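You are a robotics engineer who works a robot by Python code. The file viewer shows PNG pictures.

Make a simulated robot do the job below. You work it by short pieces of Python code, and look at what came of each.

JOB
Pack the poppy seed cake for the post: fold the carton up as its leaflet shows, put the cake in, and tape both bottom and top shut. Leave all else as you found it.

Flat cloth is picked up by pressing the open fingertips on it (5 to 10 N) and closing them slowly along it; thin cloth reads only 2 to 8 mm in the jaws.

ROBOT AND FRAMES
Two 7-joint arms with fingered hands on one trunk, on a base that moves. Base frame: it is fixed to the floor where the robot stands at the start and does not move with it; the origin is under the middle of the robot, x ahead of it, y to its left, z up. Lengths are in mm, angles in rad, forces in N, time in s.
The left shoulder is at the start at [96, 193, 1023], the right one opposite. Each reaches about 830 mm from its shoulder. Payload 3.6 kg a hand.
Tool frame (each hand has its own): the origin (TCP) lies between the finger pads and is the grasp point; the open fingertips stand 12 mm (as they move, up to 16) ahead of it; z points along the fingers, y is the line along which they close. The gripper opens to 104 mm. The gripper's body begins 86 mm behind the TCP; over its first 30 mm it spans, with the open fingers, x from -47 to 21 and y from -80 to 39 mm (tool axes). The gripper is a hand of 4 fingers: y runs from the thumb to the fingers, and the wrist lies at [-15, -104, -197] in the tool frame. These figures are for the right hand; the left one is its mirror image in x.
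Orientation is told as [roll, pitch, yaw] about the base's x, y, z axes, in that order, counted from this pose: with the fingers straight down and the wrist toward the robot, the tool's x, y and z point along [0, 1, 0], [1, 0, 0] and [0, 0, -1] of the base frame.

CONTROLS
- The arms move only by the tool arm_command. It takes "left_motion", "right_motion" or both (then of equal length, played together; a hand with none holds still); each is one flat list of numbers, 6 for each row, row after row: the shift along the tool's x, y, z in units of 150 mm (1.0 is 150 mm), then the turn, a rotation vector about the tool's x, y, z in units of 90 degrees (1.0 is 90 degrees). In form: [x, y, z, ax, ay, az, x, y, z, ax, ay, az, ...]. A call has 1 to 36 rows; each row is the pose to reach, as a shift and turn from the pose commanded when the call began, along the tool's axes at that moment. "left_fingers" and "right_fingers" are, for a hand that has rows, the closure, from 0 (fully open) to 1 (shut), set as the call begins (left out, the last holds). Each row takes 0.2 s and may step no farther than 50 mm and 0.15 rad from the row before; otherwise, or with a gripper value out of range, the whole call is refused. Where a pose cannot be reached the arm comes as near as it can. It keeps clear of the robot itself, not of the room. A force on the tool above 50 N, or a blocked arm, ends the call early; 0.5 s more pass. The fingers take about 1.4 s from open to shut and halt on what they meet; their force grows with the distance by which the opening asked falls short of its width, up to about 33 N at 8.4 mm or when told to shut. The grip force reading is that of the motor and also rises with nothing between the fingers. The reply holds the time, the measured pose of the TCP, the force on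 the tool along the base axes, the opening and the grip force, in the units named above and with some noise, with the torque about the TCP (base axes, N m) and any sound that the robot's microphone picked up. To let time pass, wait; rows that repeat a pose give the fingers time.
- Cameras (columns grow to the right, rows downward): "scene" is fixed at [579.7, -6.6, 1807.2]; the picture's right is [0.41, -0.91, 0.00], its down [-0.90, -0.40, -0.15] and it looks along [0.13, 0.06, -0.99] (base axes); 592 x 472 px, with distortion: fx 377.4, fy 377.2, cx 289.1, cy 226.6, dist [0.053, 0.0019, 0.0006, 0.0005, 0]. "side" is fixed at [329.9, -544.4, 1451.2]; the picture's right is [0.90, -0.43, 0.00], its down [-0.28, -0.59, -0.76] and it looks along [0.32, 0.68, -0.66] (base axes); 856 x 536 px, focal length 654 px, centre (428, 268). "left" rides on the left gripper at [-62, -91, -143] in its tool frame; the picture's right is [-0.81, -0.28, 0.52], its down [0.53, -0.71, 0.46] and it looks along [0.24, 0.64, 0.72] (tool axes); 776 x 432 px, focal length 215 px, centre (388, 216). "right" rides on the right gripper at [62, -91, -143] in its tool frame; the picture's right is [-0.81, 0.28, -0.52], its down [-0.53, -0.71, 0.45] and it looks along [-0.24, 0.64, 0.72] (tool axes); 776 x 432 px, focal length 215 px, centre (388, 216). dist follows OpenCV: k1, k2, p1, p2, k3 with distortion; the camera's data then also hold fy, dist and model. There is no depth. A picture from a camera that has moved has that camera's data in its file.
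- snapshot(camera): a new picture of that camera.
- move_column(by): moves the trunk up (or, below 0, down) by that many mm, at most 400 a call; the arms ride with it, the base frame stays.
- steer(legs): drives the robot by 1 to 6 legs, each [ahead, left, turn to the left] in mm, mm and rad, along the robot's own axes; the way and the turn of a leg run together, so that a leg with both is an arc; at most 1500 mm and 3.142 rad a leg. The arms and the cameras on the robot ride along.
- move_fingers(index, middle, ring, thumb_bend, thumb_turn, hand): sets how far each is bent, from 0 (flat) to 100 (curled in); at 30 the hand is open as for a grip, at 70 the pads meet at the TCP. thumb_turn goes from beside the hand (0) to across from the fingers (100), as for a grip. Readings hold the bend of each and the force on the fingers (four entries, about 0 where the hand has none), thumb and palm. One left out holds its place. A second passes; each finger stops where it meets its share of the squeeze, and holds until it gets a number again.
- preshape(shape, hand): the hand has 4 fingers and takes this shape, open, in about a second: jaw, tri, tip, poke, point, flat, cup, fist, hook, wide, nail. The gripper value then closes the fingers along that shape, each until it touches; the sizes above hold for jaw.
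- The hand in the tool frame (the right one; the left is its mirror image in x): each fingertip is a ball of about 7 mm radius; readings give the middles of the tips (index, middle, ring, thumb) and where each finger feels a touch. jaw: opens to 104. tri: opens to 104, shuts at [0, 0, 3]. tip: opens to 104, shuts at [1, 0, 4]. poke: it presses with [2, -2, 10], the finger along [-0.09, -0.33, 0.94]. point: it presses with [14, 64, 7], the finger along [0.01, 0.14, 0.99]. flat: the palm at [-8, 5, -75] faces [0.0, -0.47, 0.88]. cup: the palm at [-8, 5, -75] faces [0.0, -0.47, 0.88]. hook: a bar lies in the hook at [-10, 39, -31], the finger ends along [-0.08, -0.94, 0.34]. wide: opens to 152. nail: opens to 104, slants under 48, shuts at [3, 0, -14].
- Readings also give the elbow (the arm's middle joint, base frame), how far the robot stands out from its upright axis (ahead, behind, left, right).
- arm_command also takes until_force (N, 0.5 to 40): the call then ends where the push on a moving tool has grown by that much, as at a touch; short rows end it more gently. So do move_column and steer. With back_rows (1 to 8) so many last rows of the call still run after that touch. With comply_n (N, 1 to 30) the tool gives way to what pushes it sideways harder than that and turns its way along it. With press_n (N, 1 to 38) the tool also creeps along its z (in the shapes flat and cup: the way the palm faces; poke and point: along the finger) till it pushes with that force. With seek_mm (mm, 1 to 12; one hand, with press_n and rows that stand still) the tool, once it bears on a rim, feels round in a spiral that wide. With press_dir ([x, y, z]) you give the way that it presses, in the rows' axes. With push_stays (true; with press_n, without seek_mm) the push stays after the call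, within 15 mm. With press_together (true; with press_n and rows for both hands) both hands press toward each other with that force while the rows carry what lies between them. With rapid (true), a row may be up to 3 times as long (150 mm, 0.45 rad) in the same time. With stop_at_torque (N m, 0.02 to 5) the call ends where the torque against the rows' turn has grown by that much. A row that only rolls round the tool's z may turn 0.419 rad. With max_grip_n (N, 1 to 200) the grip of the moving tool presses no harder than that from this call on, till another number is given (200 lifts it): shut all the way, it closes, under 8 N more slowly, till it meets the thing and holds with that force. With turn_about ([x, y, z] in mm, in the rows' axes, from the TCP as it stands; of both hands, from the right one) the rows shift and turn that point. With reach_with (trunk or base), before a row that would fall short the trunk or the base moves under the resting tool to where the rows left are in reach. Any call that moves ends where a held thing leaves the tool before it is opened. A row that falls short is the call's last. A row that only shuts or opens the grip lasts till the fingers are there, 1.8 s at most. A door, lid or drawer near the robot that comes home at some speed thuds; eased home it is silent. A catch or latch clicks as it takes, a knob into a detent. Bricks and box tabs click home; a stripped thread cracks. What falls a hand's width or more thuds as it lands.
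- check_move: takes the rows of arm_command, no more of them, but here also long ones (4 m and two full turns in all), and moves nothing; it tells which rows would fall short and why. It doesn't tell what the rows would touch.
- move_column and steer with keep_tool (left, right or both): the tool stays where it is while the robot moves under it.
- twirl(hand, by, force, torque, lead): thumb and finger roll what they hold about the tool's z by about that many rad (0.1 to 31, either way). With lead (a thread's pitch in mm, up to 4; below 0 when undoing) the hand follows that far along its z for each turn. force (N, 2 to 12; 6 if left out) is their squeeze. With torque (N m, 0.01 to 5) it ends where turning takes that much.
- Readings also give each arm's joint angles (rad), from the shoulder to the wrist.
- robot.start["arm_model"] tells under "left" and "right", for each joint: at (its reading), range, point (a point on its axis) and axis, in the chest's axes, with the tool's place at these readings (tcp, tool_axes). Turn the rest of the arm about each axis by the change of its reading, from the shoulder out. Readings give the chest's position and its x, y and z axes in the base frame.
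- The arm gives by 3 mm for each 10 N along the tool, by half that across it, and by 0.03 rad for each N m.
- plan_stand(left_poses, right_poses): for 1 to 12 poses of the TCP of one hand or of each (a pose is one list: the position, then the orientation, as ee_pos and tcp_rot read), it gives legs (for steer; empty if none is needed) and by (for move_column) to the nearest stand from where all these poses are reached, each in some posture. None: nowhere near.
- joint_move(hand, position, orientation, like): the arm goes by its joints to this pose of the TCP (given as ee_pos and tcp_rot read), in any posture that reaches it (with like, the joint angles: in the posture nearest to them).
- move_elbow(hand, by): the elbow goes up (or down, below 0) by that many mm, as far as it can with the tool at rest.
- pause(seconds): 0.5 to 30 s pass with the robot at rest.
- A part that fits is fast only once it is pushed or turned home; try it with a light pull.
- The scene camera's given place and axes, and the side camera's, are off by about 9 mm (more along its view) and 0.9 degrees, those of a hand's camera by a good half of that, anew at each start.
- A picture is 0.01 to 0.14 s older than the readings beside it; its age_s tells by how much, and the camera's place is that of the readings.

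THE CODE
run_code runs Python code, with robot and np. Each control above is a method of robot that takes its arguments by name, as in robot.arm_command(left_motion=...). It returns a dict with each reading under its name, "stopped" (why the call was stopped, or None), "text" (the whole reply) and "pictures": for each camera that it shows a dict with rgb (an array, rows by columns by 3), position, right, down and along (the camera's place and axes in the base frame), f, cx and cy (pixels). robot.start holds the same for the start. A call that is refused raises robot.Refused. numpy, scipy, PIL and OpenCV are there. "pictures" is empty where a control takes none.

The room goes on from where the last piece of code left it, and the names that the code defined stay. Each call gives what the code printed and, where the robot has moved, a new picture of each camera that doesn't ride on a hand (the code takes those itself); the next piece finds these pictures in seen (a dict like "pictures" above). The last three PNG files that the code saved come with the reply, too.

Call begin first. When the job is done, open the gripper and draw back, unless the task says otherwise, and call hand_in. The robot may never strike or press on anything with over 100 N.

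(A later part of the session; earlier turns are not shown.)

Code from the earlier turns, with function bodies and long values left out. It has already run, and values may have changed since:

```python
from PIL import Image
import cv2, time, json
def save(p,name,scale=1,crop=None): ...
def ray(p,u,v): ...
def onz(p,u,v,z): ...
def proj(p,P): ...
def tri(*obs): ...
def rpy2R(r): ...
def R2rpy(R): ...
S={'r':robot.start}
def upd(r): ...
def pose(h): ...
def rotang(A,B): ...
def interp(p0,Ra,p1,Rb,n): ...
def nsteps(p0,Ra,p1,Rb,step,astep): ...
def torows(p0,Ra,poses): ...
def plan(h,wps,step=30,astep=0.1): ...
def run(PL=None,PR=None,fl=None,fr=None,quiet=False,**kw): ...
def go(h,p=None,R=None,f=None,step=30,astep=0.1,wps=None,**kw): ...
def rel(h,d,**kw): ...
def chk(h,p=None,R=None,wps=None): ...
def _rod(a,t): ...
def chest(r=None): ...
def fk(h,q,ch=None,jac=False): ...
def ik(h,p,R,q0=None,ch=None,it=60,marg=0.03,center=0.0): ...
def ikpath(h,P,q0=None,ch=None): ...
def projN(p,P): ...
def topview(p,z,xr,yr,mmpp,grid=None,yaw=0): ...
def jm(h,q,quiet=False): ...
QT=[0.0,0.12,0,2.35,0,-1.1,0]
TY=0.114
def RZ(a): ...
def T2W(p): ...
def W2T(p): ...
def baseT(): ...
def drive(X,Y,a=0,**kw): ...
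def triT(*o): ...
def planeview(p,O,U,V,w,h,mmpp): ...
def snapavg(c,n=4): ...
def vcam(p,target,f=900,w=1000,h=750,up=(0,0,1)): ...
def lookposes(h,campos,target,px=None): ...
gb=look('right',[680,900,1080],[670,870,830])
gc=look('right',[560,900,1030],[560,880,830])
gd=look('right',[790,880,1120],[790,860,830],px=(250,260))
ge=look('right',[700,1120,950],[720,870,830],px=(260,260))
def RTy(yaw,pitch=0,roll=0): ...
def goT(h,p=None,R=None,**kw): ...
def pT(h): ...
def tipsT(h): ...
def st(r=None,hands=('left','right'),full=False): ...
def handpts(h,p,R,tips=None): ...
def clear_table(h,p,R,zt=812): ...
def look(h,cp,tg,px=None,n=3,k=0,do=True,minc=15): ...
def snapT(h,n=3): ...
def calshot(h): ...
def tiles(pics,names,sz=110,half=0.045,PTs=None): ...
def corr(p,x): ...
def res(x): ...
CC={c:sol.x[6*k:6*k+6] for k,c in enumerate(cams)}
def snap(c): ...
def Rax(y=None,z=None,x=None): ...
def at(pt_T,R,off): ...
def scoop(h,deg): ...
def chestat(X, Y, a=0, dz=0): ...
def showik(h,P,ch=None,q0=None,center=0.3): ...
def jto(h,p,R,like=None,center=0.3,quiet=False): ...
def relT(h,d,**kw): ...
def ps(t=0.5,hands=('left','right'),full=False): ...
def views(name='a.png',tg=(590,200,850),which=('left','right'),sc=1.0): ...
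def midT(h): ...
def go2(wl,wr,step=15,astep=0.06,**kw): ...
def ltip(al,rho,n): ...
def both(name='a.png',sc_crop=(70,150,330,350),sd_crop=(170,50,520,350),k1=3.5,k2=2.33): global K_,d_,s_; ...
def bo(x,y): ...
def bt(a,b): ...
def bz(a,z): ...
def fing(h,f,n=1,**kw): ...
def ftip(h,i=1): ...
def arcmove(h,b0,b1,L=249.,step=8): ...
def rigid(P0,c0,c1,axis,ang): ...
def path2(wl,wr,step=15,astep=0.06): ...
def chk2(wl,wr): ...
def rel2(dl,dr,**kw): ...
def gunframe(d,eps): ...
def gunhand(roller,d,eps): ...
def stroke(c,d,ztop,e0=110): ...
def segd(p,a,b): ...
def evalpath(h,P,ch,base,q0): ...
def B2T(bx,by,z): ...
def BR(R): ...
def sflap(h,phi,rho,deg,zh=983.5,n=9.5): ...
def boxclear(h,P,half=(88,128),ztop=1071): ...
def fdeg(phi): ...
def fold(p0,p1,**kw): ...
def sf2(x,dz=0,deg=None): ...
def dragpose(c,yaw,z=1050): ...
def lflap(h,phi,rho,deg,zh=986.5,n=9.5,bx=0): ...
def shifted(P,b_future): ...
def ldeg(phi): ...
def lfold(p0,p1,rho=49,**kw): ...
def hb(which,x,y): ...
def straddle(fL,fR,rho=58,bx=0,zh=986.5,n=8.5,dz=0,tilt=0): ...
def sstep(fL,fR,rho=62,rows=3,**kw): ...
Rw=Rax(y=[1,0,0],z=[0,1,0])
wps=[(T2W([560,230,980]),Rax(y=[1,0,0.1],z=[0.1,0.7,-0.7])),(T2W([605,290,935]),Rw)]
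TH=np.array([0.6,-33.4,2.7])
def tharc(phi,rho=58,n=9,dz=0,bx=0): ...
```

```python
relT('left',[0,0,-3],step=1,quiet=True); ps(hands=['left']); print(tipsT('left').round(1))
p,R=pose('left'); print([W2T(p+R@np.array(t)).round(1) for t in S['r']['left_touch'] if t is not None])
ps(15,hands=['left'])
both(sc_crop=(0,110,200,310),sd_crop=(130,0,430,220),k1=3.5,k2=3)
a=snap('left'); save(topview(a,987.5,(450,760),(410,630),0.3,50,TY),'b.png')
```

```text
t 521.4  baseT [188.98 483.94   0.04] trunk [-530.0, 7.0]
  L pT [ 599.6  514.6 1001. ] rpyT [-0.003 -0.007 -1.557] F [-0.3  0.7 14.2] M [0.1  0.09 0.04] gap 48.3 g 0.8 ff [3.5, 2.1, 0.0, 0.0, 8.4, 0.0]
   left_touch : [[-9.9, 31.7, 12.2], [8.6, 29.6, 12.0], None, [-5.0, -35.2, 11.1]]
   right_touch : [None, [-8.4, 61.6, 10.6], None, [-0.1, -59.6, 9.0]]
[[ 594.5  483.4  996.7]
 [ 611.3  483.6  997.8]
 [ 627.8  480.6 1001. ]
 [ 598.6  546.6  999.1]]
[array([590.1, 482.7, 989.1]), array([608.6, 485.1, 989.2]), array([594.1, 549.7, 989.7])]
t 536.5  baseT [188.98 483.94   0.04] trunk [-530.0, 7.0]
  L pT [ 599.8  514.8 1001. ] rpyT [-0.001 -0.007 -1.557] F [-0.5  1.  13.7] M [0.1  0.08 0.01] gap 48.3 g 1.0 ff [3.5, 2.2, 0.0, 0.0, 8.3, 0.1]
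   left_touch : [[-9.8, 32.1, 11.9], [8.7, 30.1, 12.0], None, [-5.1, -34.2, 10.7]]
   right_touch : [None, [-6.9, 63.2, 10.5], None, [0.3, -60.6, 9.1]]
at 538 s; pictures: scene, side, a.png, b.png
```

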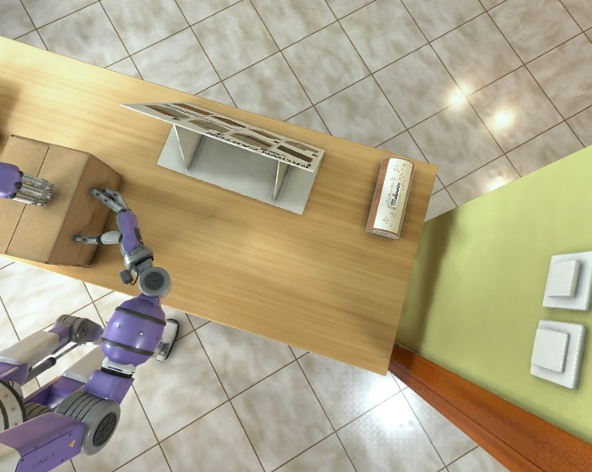

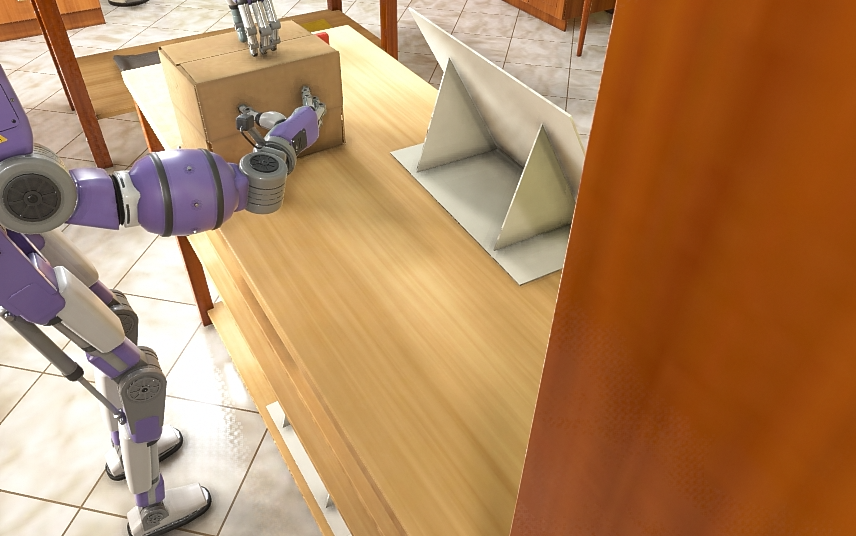

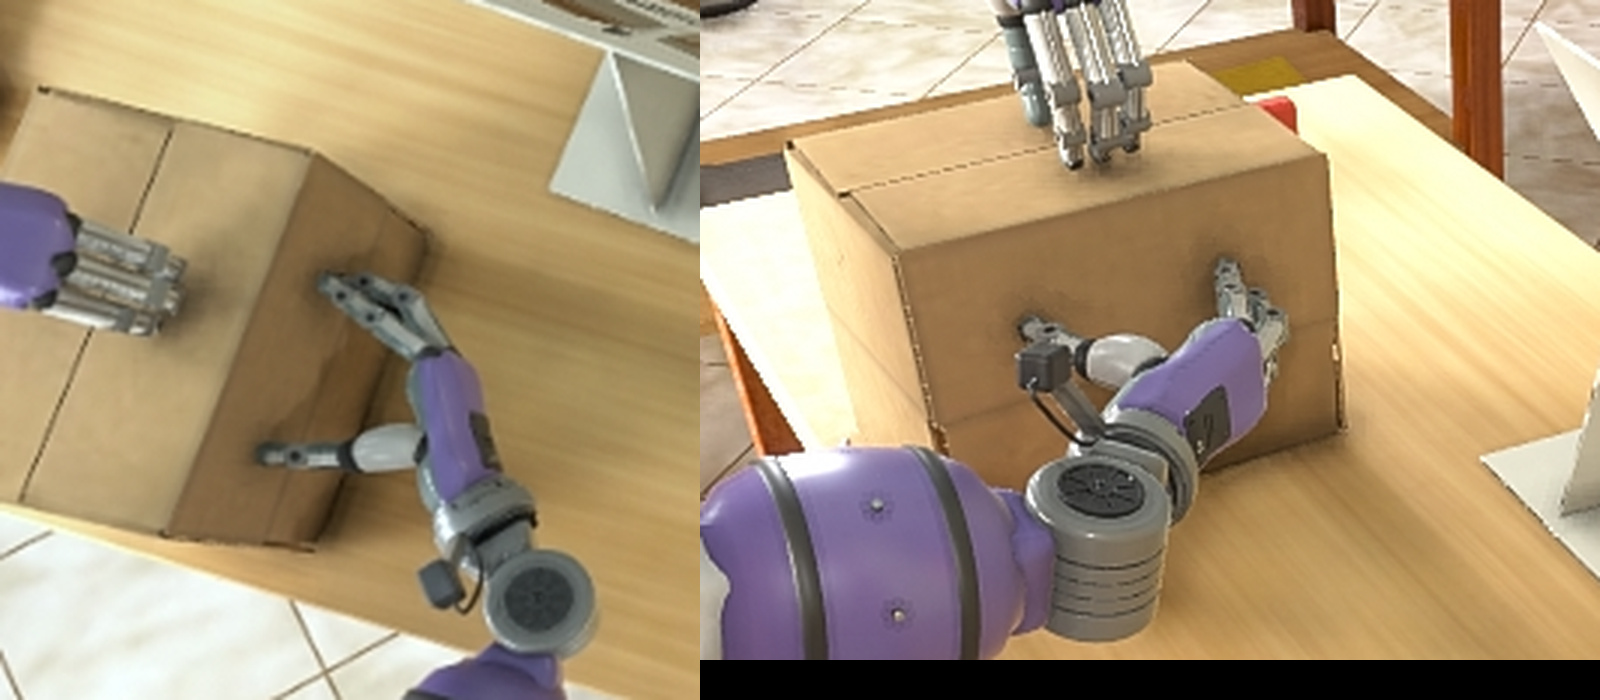

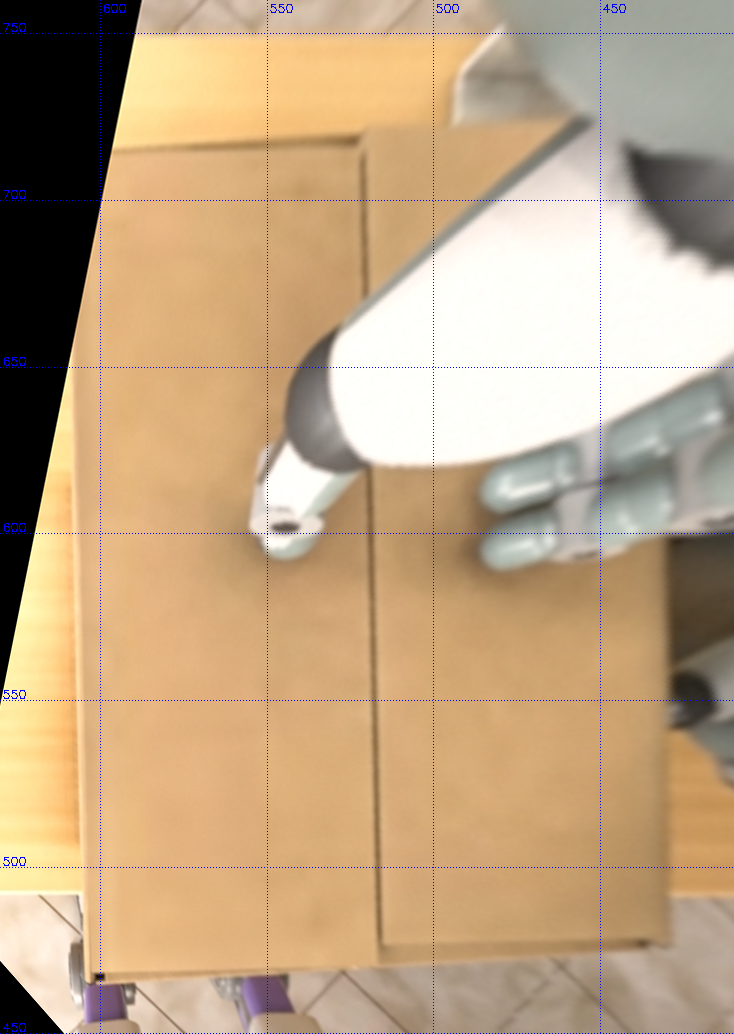

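```python
relT('left',[0,2,20],step=3,quiet=True); relT('left',[0,5,30],step=6,quiet=True); relT('left',[0,20,60],step=20,quiet=True)
relT('right',[0,-70,10],step=15,quiet=True)
gB,gC,gD,gE=[corr(p,CC['right']) for p in (gb,gc,gd,ge)]
save(np.hstack([topview(gB,853,(570,800),(760,920),0.25,10,TY)[:920],topview(gC,853,(570,800),(760,920),0.25,10,TY)[:920]]),'a.png')
save(topview(gD,844,(720,920),(780,920),0.25,10,TY),'b.png')
def sideview(p,Y,xr,zr,mm,grid=10):
    im=planeview(p,T2W([xr[1],Y,zr[1]]),T2W([-1,0,0]),np.array([0,0,-1.]),xr[1]-xr[0],zr[1]-zr[0],mm).copy()
    for x in range(xr[0],xr[1],grid): im[::4,min(im.shape[1]-1,int((xr[1]-x)/mm))]=(0,0,255)
    for z in range(zr[0],zr[1],grid): im[min(im.shape[0]-1,int((zr[1]-z)/mm)),::4]=(0,0,255); cv2.putText(im,str(z),(2,int((zr[1]-z)/mm)),0,0.4,(0,0,255),1)
    for x in range(xr[0],xr[1],20): cv2.putText(im,str(x),(int((xr[1]-x)/mm),10),0,0.35,(0,0,255),1)
    return im
save(sideview(gE,866,(580,920),(780,890),0.25),'c.png')
```

```text
at 546 s; pictures: scene, side, a.png, b.png, c.png
```

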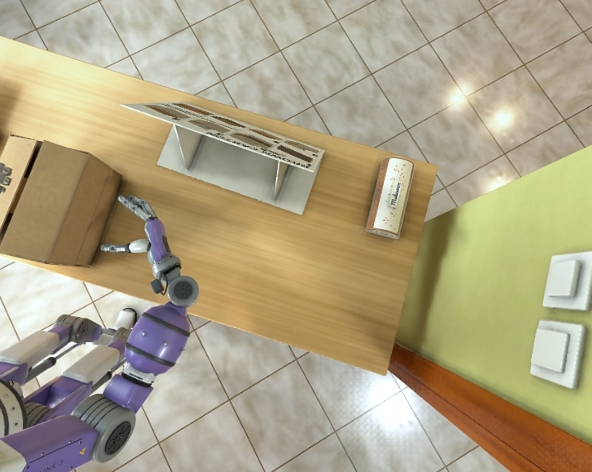

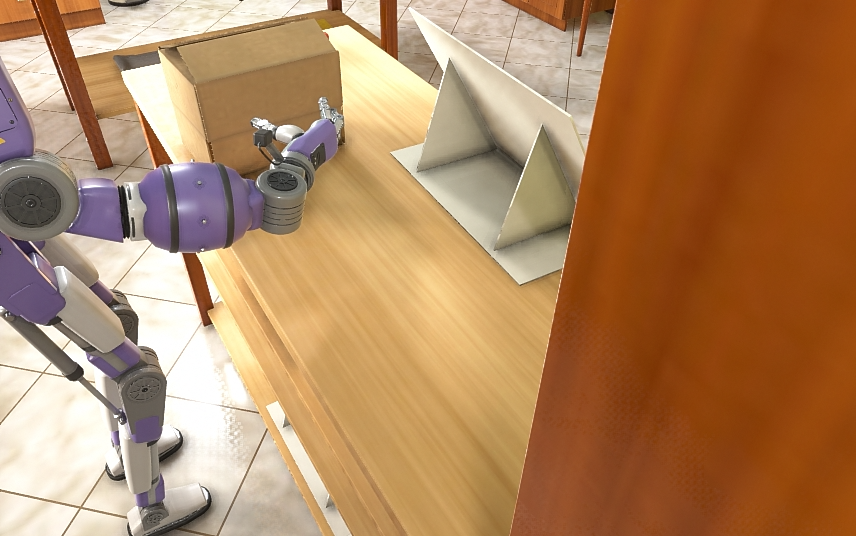

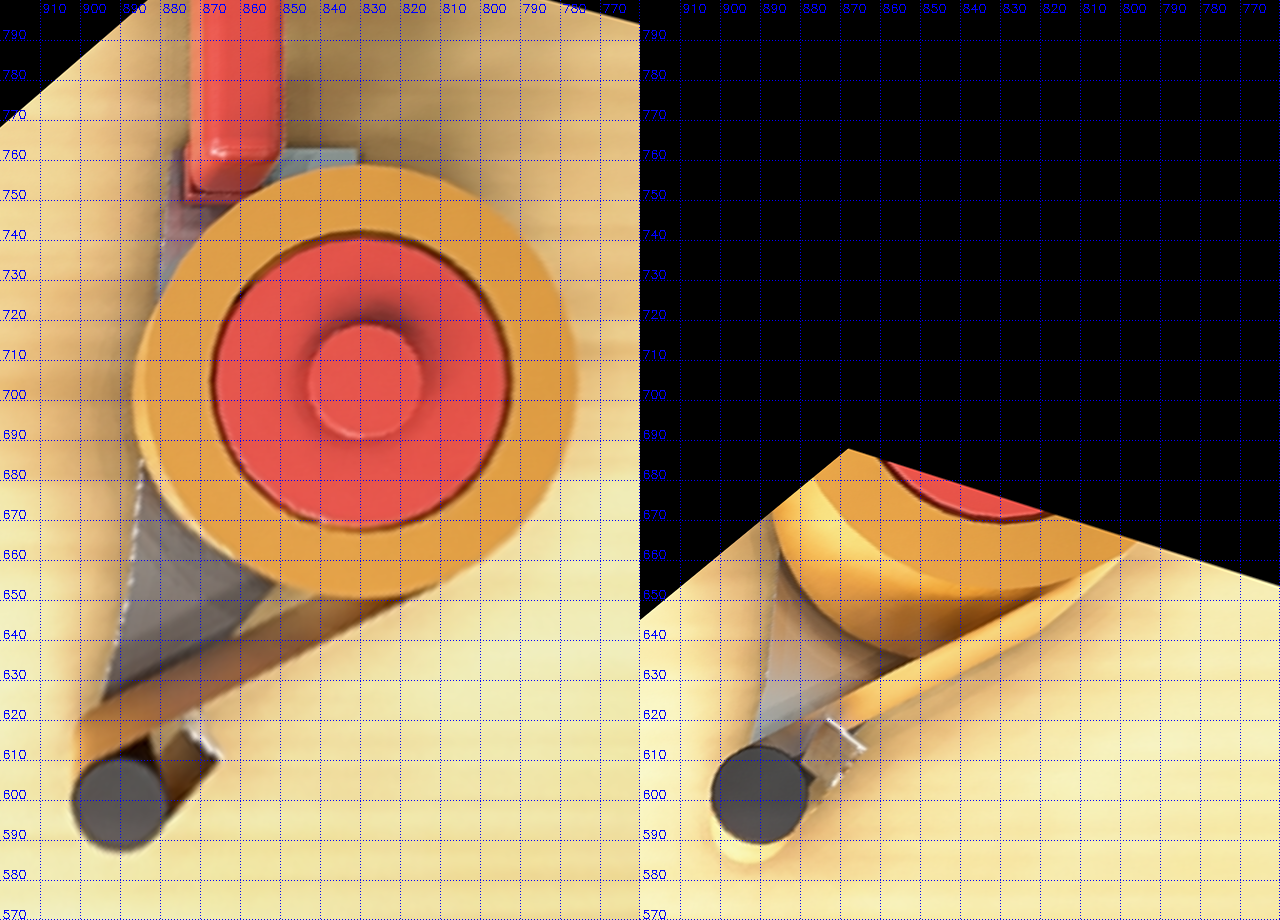

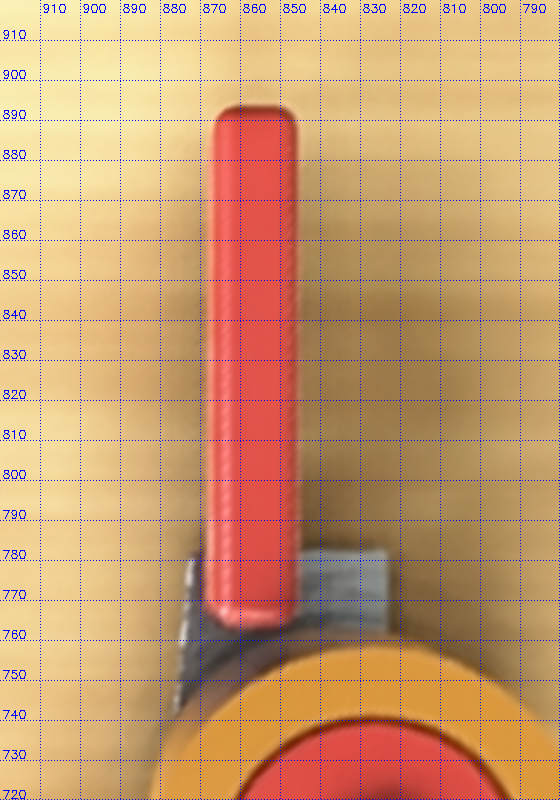

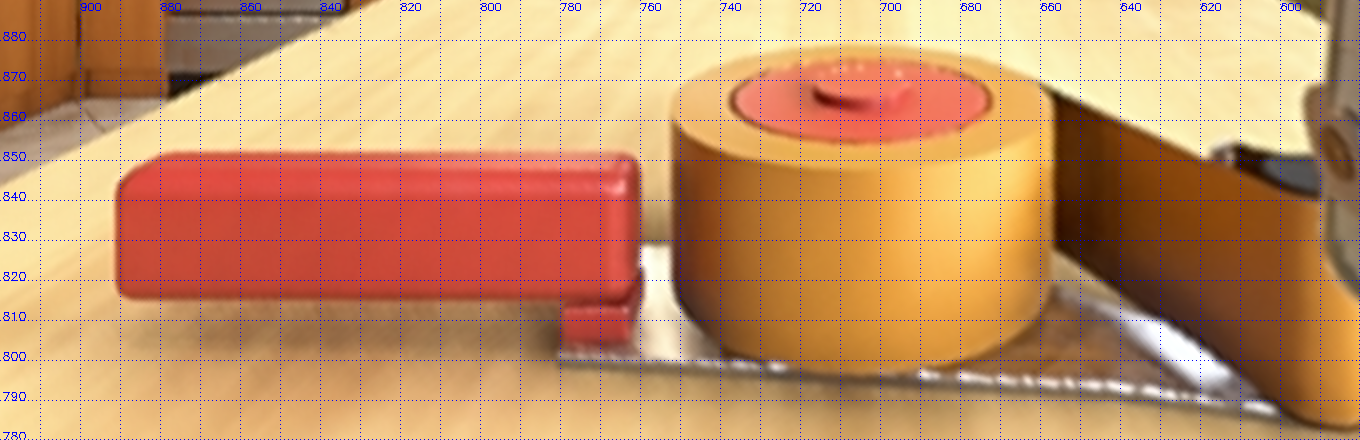

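```python
upd(robot.preshape(shape='jaw',hand='left'))
relT('right',[0,-30,60],step=20,quiet=True)
drive(-100,484,0)
jm('right',QT,True); jm('left',QT,True)
drive(-100,1380,0)
drive(-100,1380,-np.pi/2)
drive(880,1380,-np.pi/2)
drive(880,1260,-np.pi/2)
RG=Rax(y=[-0.008,-1,0],z=[0,0,-1])
showik('right',[(T2W([810,858.5,z]),RG) for z in (950,830)])
```

```text
drive None [-112.193  487.326    0.01 ]
drive None [ -95.887 1391.037   -0.019]
drive None [ -98.771 1380.798   -1.535]
drive None [ 885.182 1371.711   -1.578]
drive None [ 879.104 1261.487   -1.576]
r err 0.0 0.0 q [ 0.35  0.18 -0.53  2.11 -0.08 -1.64  0.55] elb [ 644. 1166. 1008.] wr [ 796.  963. 1147.]
r err 0.0 0.0 q [ 0.29  0.29 -0.68  1.81 -0.12 -1.25  0.76] elb [ 613. 1187. 1009.] wr [ 796.  963. 1027.]
at 583 s; pictures: scene, side
```

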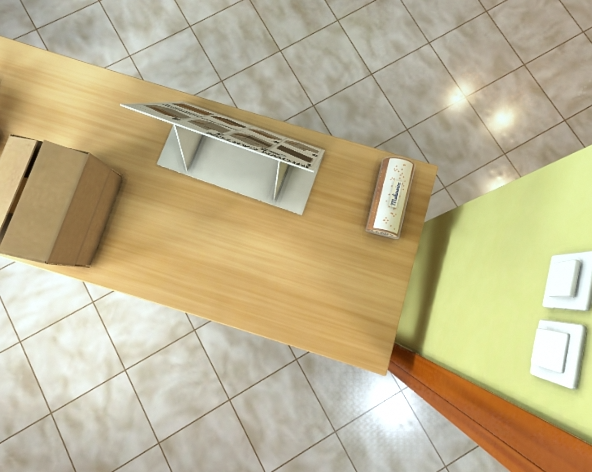

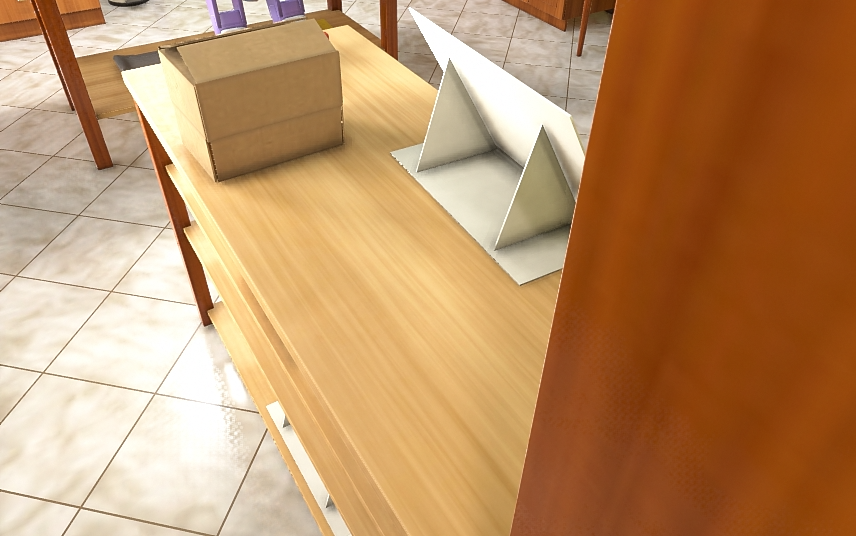

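```python
goT('right',[808,858.5,930],RG,f=0.35,step=20,quiet=True)
goT('right',[808,858.5,850],RG,step=10,quiet=True)
goT('right',[808,858.5,827],RG,step=5,quiet=True)
goT('right',[808,858.5,827],RG,step=5); print(tipsT('right').round(1))
views('b.png')
```

```text
t 591.9  baseT [ 879.17 1261.18   -1.58] trunk [-529.0, 7.0]
  R pT [807.7 857.6 827. ] rpyT [ 0.001  0.    -1.582] F [-0.1  0.6  0.1] M [-0.02  0.   -0.04] gap 69.4 g 0.0 ff [0.0, 0.0, 0.0, 0.0, 0.1, 0.1]
[[813.2 817.  822.4]
 [796.6 816.6 823.2]
 [780.  815.8 827.8]
 [808.  898.2 824.1]]
at 592 s; pictures: scene, side, b.png
```

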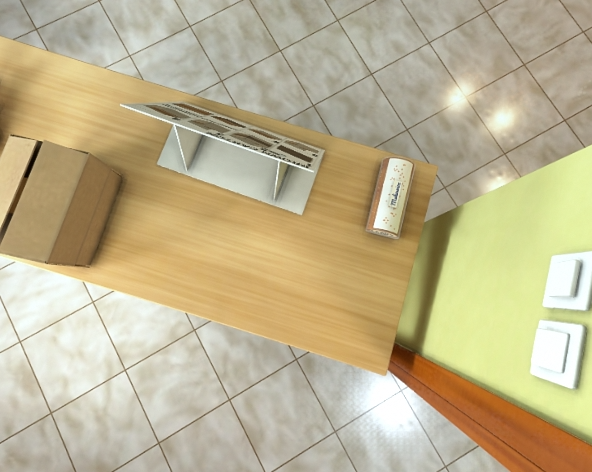

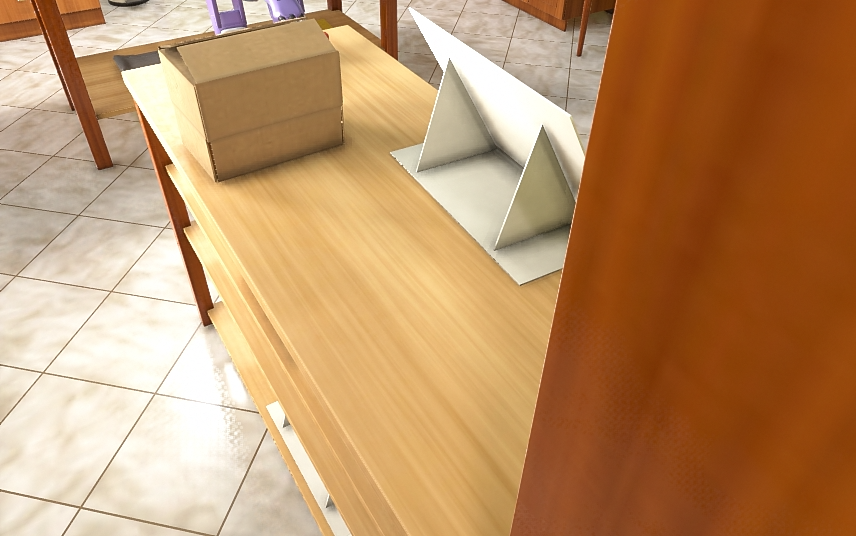

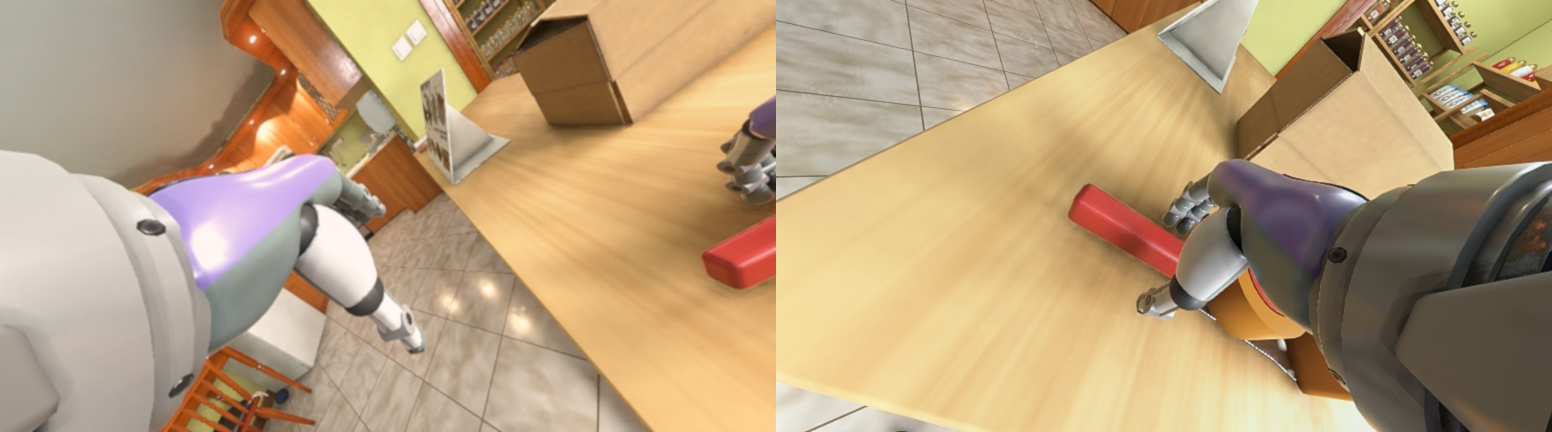

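```python
p,R=pose('left'); go('left',p+T2W([-20,0,0]),RZ(-0.55)@R,quiet=True)
r=fing('right',0.72,4); r=fing('right',1.0,6); st(r,['right'],True)
ps(hands=['right']); GRIP0=pose('right'); ref_r=snapavg('right'); ref_l=snap('left')
relT('right',[0,0,8],step=2,quiet=True); ps(hands=['right'],full=True)
views('b.png')
```

```text
t 597.3  baseT [ 879.17 1261.18   -1.58] trunk [-529.0, 7.0]
  R pT [807.8 857.4 826.7] rpyT [-0.001 -0.002 -1.58 ] F [-0.1 -0.5 -0.2] M [-0.07 -0.    0.05] gap 13.3 g 33.4 ff [19.5, 8.2, 3.3, 0.0, 30.6, 0.0]
     q [0.251, 0.237, -0.606, 1.794, -0.143, -1.22, 0.686] elbowT [ 627. 1201. 1004.] tips [[3.8, 15.3, 3.6], [-10.4, 15.2, 3.6], [-27.4, 12.9, -0.8], [2.5, -15.3, 3.8]] [63.0, 65.0, 66.0, 64.0, 100.0]
   right_touch : [[3.8, 12.2, 3.6], [-9.9, 9.7, 4.2], [-27.0, 8.1, -0.2], [2.0, -10.6, 2.7]]
t 597.8  baseT [ 879.17 1261.18   -1.58] trunk [-529.0, 7.0]
  R pT [807.6 857.4 826.7] rpyT [-0.001 -0.002 -1.582] F [ 0.9 -0.5  0.3] M [-0.05 -0.01  0.02] gap 13.3 g 32.6 ff [19.5, 8.2, 3.2, 0.0, 30.9, 0.0]
   right_touch : [[4.7, 12.1, 3.5], [-9.8, 9.0, 4.0], [-27.5, 7.9, 0.1], [2.1, -11.3, 3.4]]
t 599.5  baseT [ 879.17 1261.18   -1.58] trunk [-529.0, 7.0]
  R pT [807.2 858.9 834.9] rpyT [ 0.002  0.002 -1.58 ] F [ 0.2  0.2 -2.8] M [ 0.1  -0.12  0.01] gap 13.0 g 33.2 ff [20.3, 8.5, 4.1, 0.0, 32.7, 0.0]
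     q [0.251, 0.239, -0.6, 1.822, -0.133, -1.25, 0.679] elbowT [ 626. 1200. 1005.] tips [[3.8, 15.3, 3.6], [-10.4, 15.2, 3.6], [-28.5, 14.3, -0.3], [0.5, -15.2, 3.0]] [63.0, 64.0, 65.0, 64.0, 100.0]
   right_touch : [[4.1, 12.2, 3.6], [-10.4, 11.5, 4.3], [-27.4, 9.1, 0.7], [1.6, -10.3, 3.1]]
at 599 s; pictures: scene, side, b.png
```

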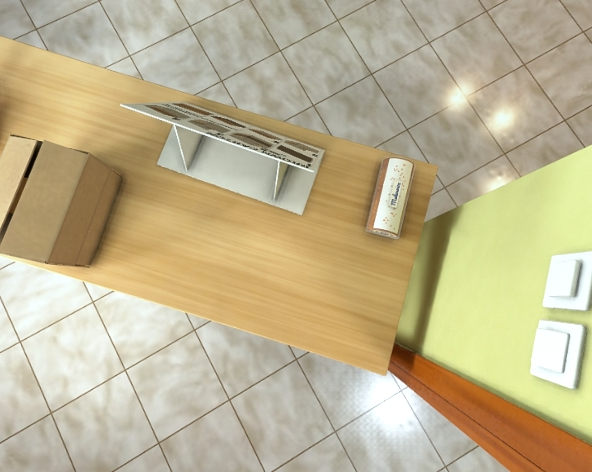

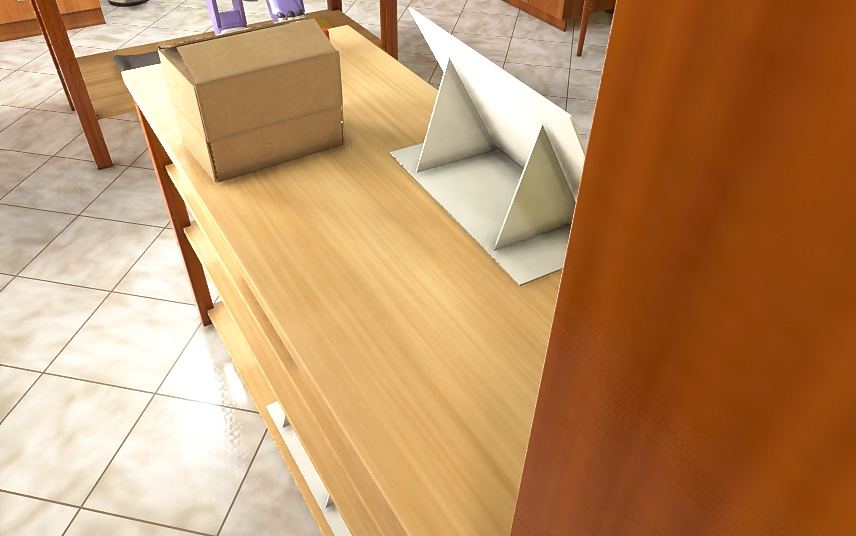

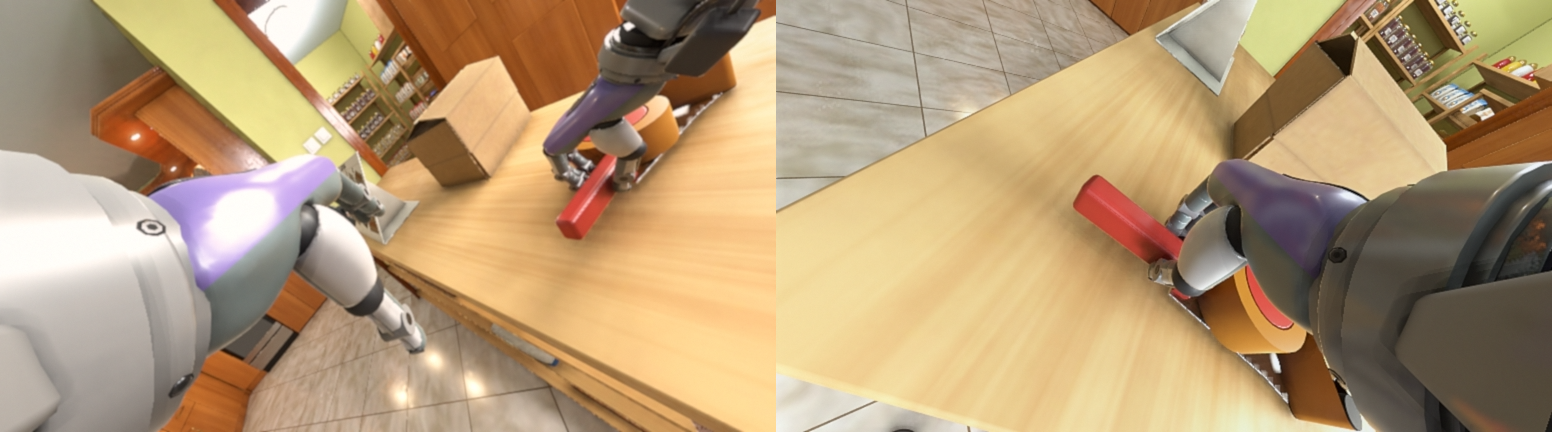

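```python
now=snapavg('right')
def crop(p,c,k): return np.array(Image.fromarray(p['rgb'][c[1]:c[3],c[0]:c[2]]).resize((int((c[2]-c[0])*k),int((c[3]-c[1])*k)),Image.LANCZOS))
save(np.hstack([crop(ref_r,(280,150,620,432),2.3),crop(now,(280,150,620,432),2.3)]),'a.png')
save(np.hstack([crop(ref_l,(520,0,776,260),3),crop(snap('left'),(520,0,776,260),3)]),'b.png')
```

```text
at 599 s; pictures: a.png, b.png
```

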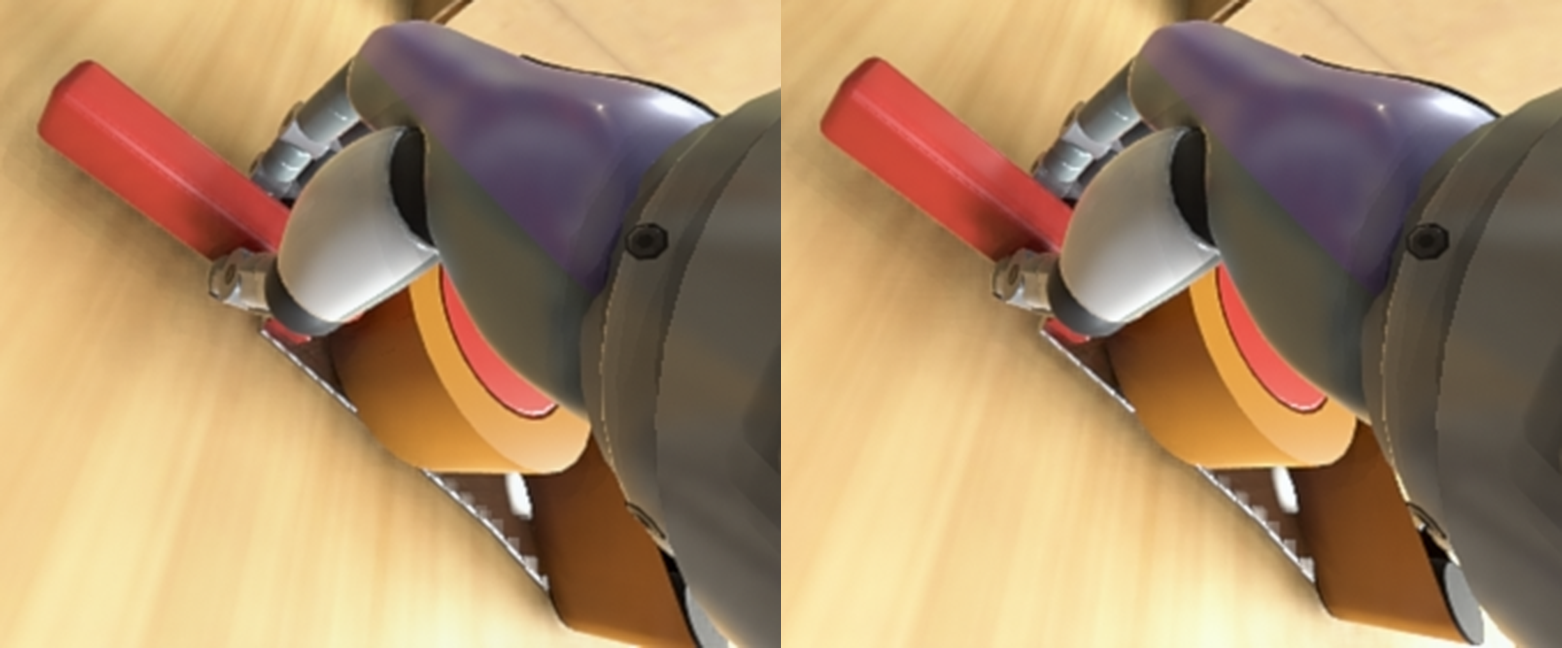

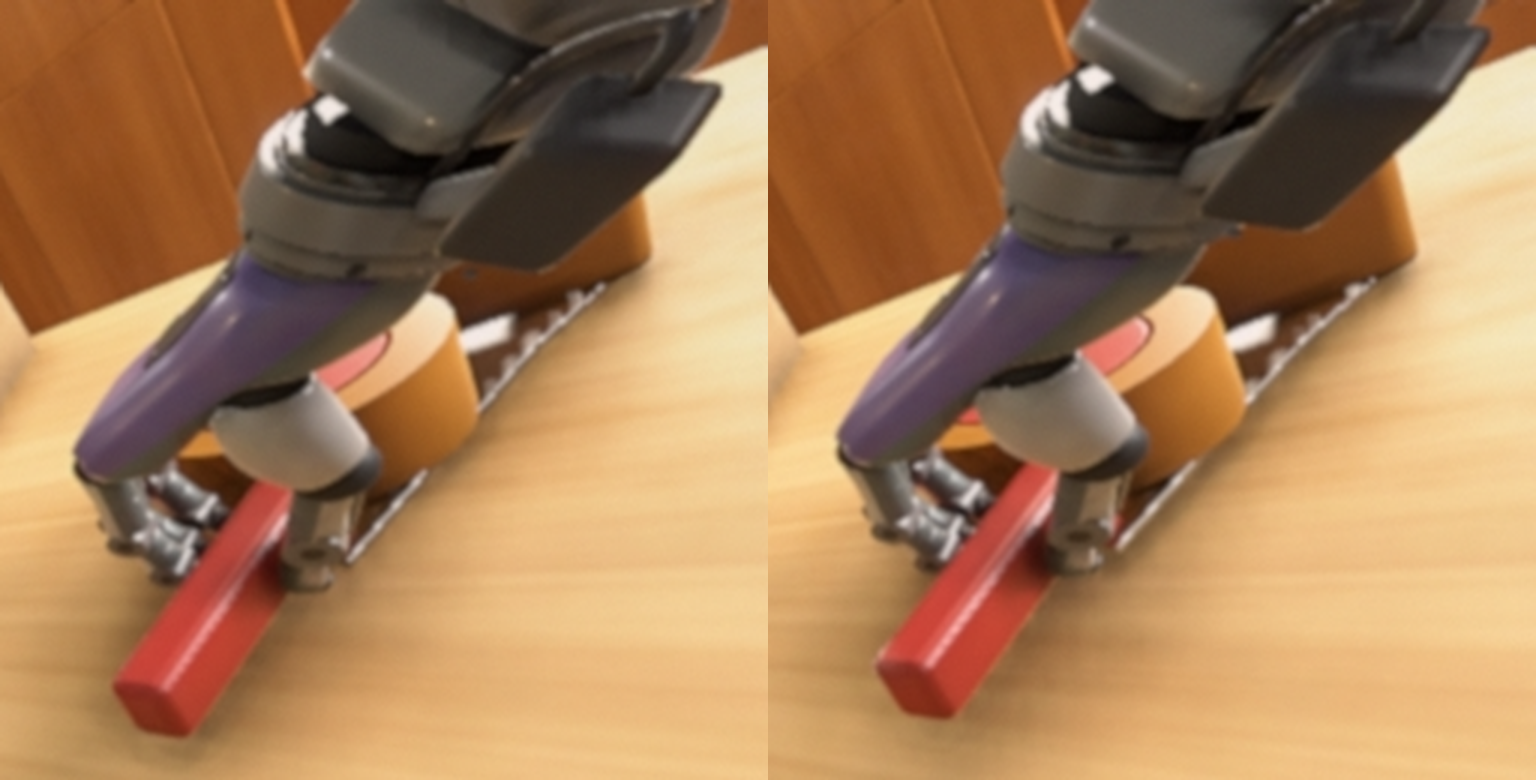

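```python
for i in range(3):
    relT('right',[0,0,10],step=3,quiet=True); ps(hands=['right'])
now=snapavg('right')
save(np.hstack([crop(now,(280,150,620,432),2.3),crop(snap('left'),(520,0,776,260),2.3)[:598].copy()[:598]] if False else [crop(now,(280,150,620,410),2.5),crop(snap('left'),(520,0,776,260),2.5)]),'a.png')
```

```text
t 601.0  baseT [ 879.17 1261.18   -1.58] trunk [-529.0, 7.0]
  R pT [808.9 858.4 844.3] rpyT [ 0.001  0.004 -1.583] F [ 0.2  0.1 -2.8] M [ 0.04 -0.14 -0.02] gap 13.0 g 33.2 ff [19.6, 8.5, 4.9, 0.0, 33.0, 0.0]
   right_touch : [[3.8, 11.7, 4.2], [-10.5, 10.7, 3.8], [-26.9, 10.2, -0.1], [0.4, -9.8, 2.6]]
t 602.6  baseT [ 879.17 1261.18   -1.58] trunk [-529.0, 7.0]
  R pT [808.  858.6 855.2] rpyT [ 0.002  0.003 -1.581] F [-0.7  0.2 -3.6] M [ 0.1  -0.21 -0.02] gap 13.0 g 33.2 ff [19.6, 8.4, 5.0, 0.0, 32.9, 0.0]
   right_touch : [[3.4, 11.2, 3.6], [-10.9, 11.0, 3.4], [-27.3, 10.0, 0.0], [-1.1, -11.3, 2.8]]
t 604.4  baseT [ 879.17 1261.18   -1.58] trunk [-529.0, 7.0]
  R pT [809.  858.6 864.5] rpyT [-0.003  0.    -1.583] F [ 0.3  0.  -3.5] M [ 0.06 -0.23 -0.01] gap 13.0 g 33.1 ff [19.3, 8.5, 5.2, 0.0, 32.6, 0.0]
   right_touch : [[4.7, 10.9, 3.6], [-11.8, 11.1, 4.4], [-26.7, 9.8, -0.9], [-1.3, -11.2, 2.9]]
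at 604 s; pictures: scene, side, a.png
```

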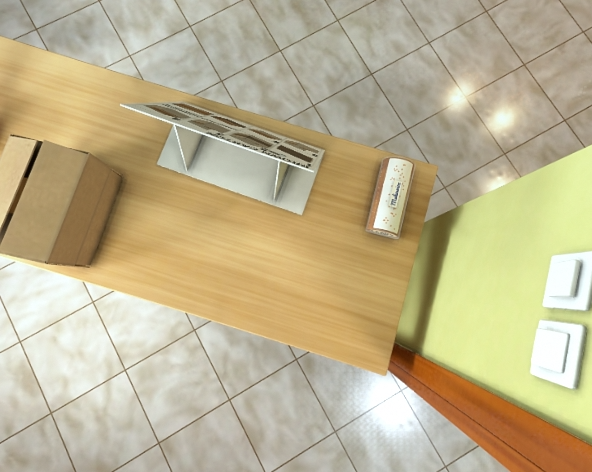

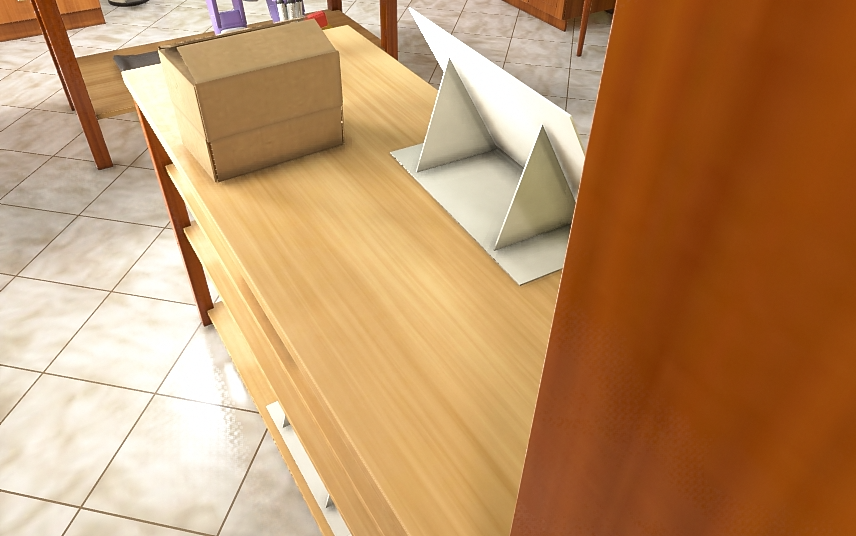

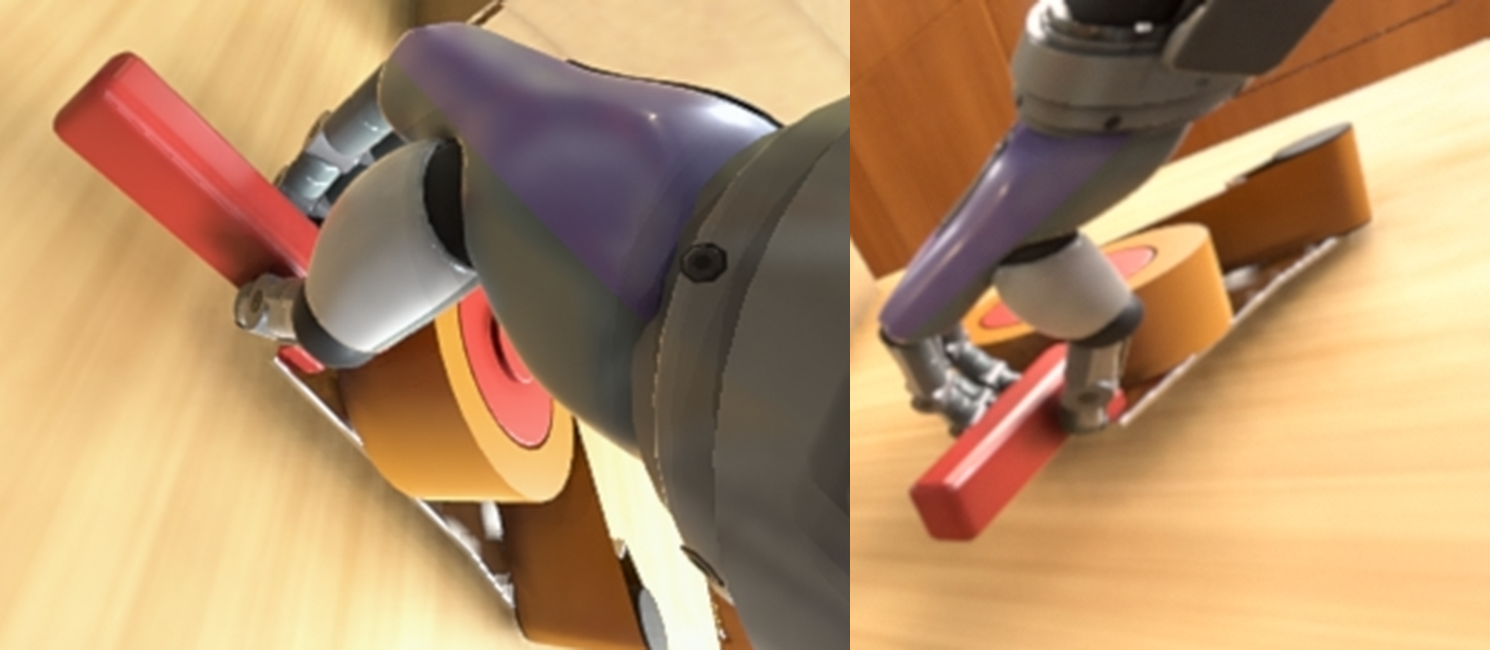

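```python
relT('right',[0,0,-30],step=3,quiet=True)
r=relT('right',[0,0,-9],step=1.5,quiet=True); ps(hands=['right'])
fing('right',0.7,3); fing('right',0.4,3)
relT('right',[0,0,120],step=15,quiet=True)
for sh in ('hook',):
    r=upd(robot.preshape(shape=sh,hand='left')); r=upd(robot.pause(seconds=1)); print(sh,r['left_fingertips'],r['left_bend'])
    for f in (0.25,0.5,0.75,1.0):
        r=fing('left',f,5); print(f,r['left_fingertips'],r['left_bend'],r['left_finger forces'],r['left_finger_gap'])
st(full=True)
```

```text
t 608.8  baseT [ 879.17 1261.18   -1.58] trunk [-529.0, 7.0]
  R pT [807.  859.4 827.3] rpyT [-0.013 -0.003 -1.584] F [1.  1.  0.2] M [-0.04  0.08 -0.06] gap 13.4 g 32.7 ff [17.7, 9.8, 3.3, 0.0, 31.6, 0.0]
   right_touch : [[4.6, 10.5, 3.6], [-10.0, 10.3, 2.2], [-27.9, 9.1, -1.5], [-1.0, -11.0, 2.8]]
hook [[-8.0, 33.3, -16.2], [9.6, 37.1, -9.2], [29.1, 31.1, -15.1], [-49.1, 48.5, -41.8]] [59.0, 52.0, 58.0, 77.0, 14.0]
0.25 [[-6.7, 19.9, -22.5], [10.0, 22.3, -17.8], [27.5, 17.6, -23.2], [-49.0, 48.8, -41.9]] [74.0, 71.0, 73.0, 75.0, 13.0] [0.1, 0.0, 0.1, 0.1, 0.1, 0.0] 30.0
0.5 [[-7.6, 11.9, -34.1], [11.1, 13.3, -27.8], [27.0, 8.5, -34.4], [-49.2, 48.5, -42.1]] [81.0, 78.0, 80.0, 76.0, 13.0] [0.0, 0.0, 0.1, 0.0, 0.1, 0.0] 20.0
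0.75 [[-7.2, 5.6, -44.2], [10.0, 6.2, -39.8], [26.5, 3.0, -44.6], [-49.8, 49.3, -41.4]] [88.0, 87.0, 86.0, 77.0, 13.0] [0.1, 0.0, 0.0, 0.0, 0.0, 0.1] 10.3
1.0 [[-7.3, 0.8, -62.7], [9.9, -0.1, -61.7], [27.8, -0.3, -61.9], [-39.8, 53.4, -43.8]] [100.0, 100.0, 100.0, 82.0, 13.0] [0.1, 0.0, 0.1, 0.0, 0.1, 0.0] 0.1
t 623.9  baseT [ 879.17 1261.18   -1.58] trunk [-529.0, 7.0]
  L pT [1061.5  839.1 1008.4] rpyT [ 0.129 -0.451 -2.2  ] F [0.  0.1 0.1] M [ 0.    0.01 -0.01] gap 0.1 g 33.1 ff [0.1, 0.0, 0.1, 0.0, 0.1, 0.0]
     q [0.04, 0.648, -0.038, 2.213, 0.792, -0.846, -0.232] elbowT [1259. 1252. 1053.] tips [[-7.3, 0.8, -62.7], [9.9, -0.1, -61.7], [27.8, -0.3, -61.9], [-39.8, 53.4, -43.8]] [100.0, 100.0, 100.0, 82.0, 13.0]
  R pT [807.5 859.1 945.6] rpyT [-0.008 -0.001 -1.584] F [-0.1  0.1 -0.1] M [-0.01 -0.02  0.  ] gap 59.6 g 0.0 ff [0.0, 0.0, 0.1, 0.0, 0.0, 0.1]
     q [0.363, 0.213, -0.559, 2.094, -0.068, -1.623, 0.592] elbowT [ 631. 1164. 1013.] tips [[6.0, 38.2, 3.9], [-11.4, 38.6, 2.1], [-27.9, 39.3, -0.1], [0.4, -38.7, 2.6]] [46.0, 47.0, 46.0, 48.0, 100.0]
at 624 s; pictures: scene, side
```

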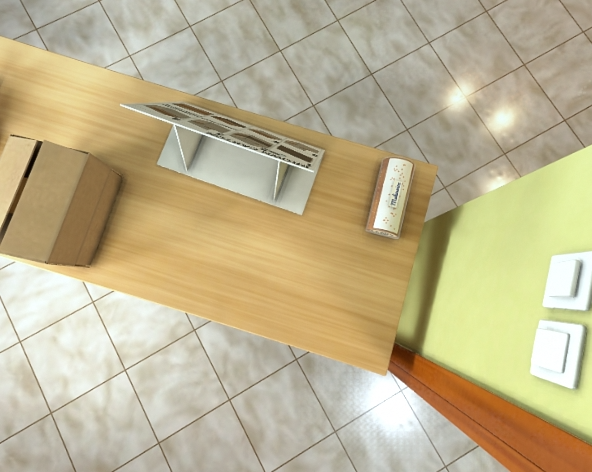

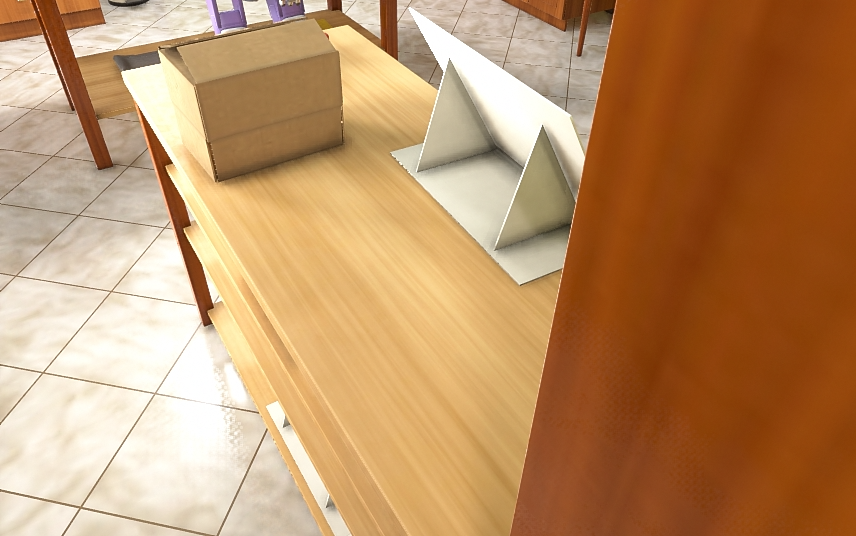

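```python
fing('left',0.0,5)
goT('left',[1100,860,1010],RTy(-np.pi/2,-0.5),quiet=True)
pl,Rl=pose('left'); tg=W2T(pl+Rl@np.array([0,20,-50.])); cp=W2T(pl+Rl@np.array([-190,20,-50.])); print(tg,cp)
o=[x for x in lookposes('right',T2W(cp),T2W(tg),(250,200)) if clear_table('right',x[1],x[2],870)>20]
for x in o[:3]: print(x[0],W2T(x[1]),x[3], min(np.linalg.norm(a_-b_)-r1-r2 for a_,r1 in handpts('right',x[1],x[2]) for b_,r2 in handpts('left',pl,Rl)))
```

```text
[1099.323  868.424 1063.235] [ 909.326  867.323 1063.235]
1.3198723338975482 [1055.862  813.076  972.911] [ 0.588 -0.082 -0.428  1.152  1.444 -0.903 -0.279] 62.98992773024899
1.3204301279508543 [1055.937  800.197  982.159] [ 0.63  -0.052 -0.485  1.134  1.553 -0.839 -0.443] 62.81736489582474
1.3337431459889302 [1055.78   827.192  965.692] [ 0.544 -0.118 -0.363  1.179  1.336 -0.98  -0.122] 64.56181789812678
at 627 s; pictures: scene, side
```

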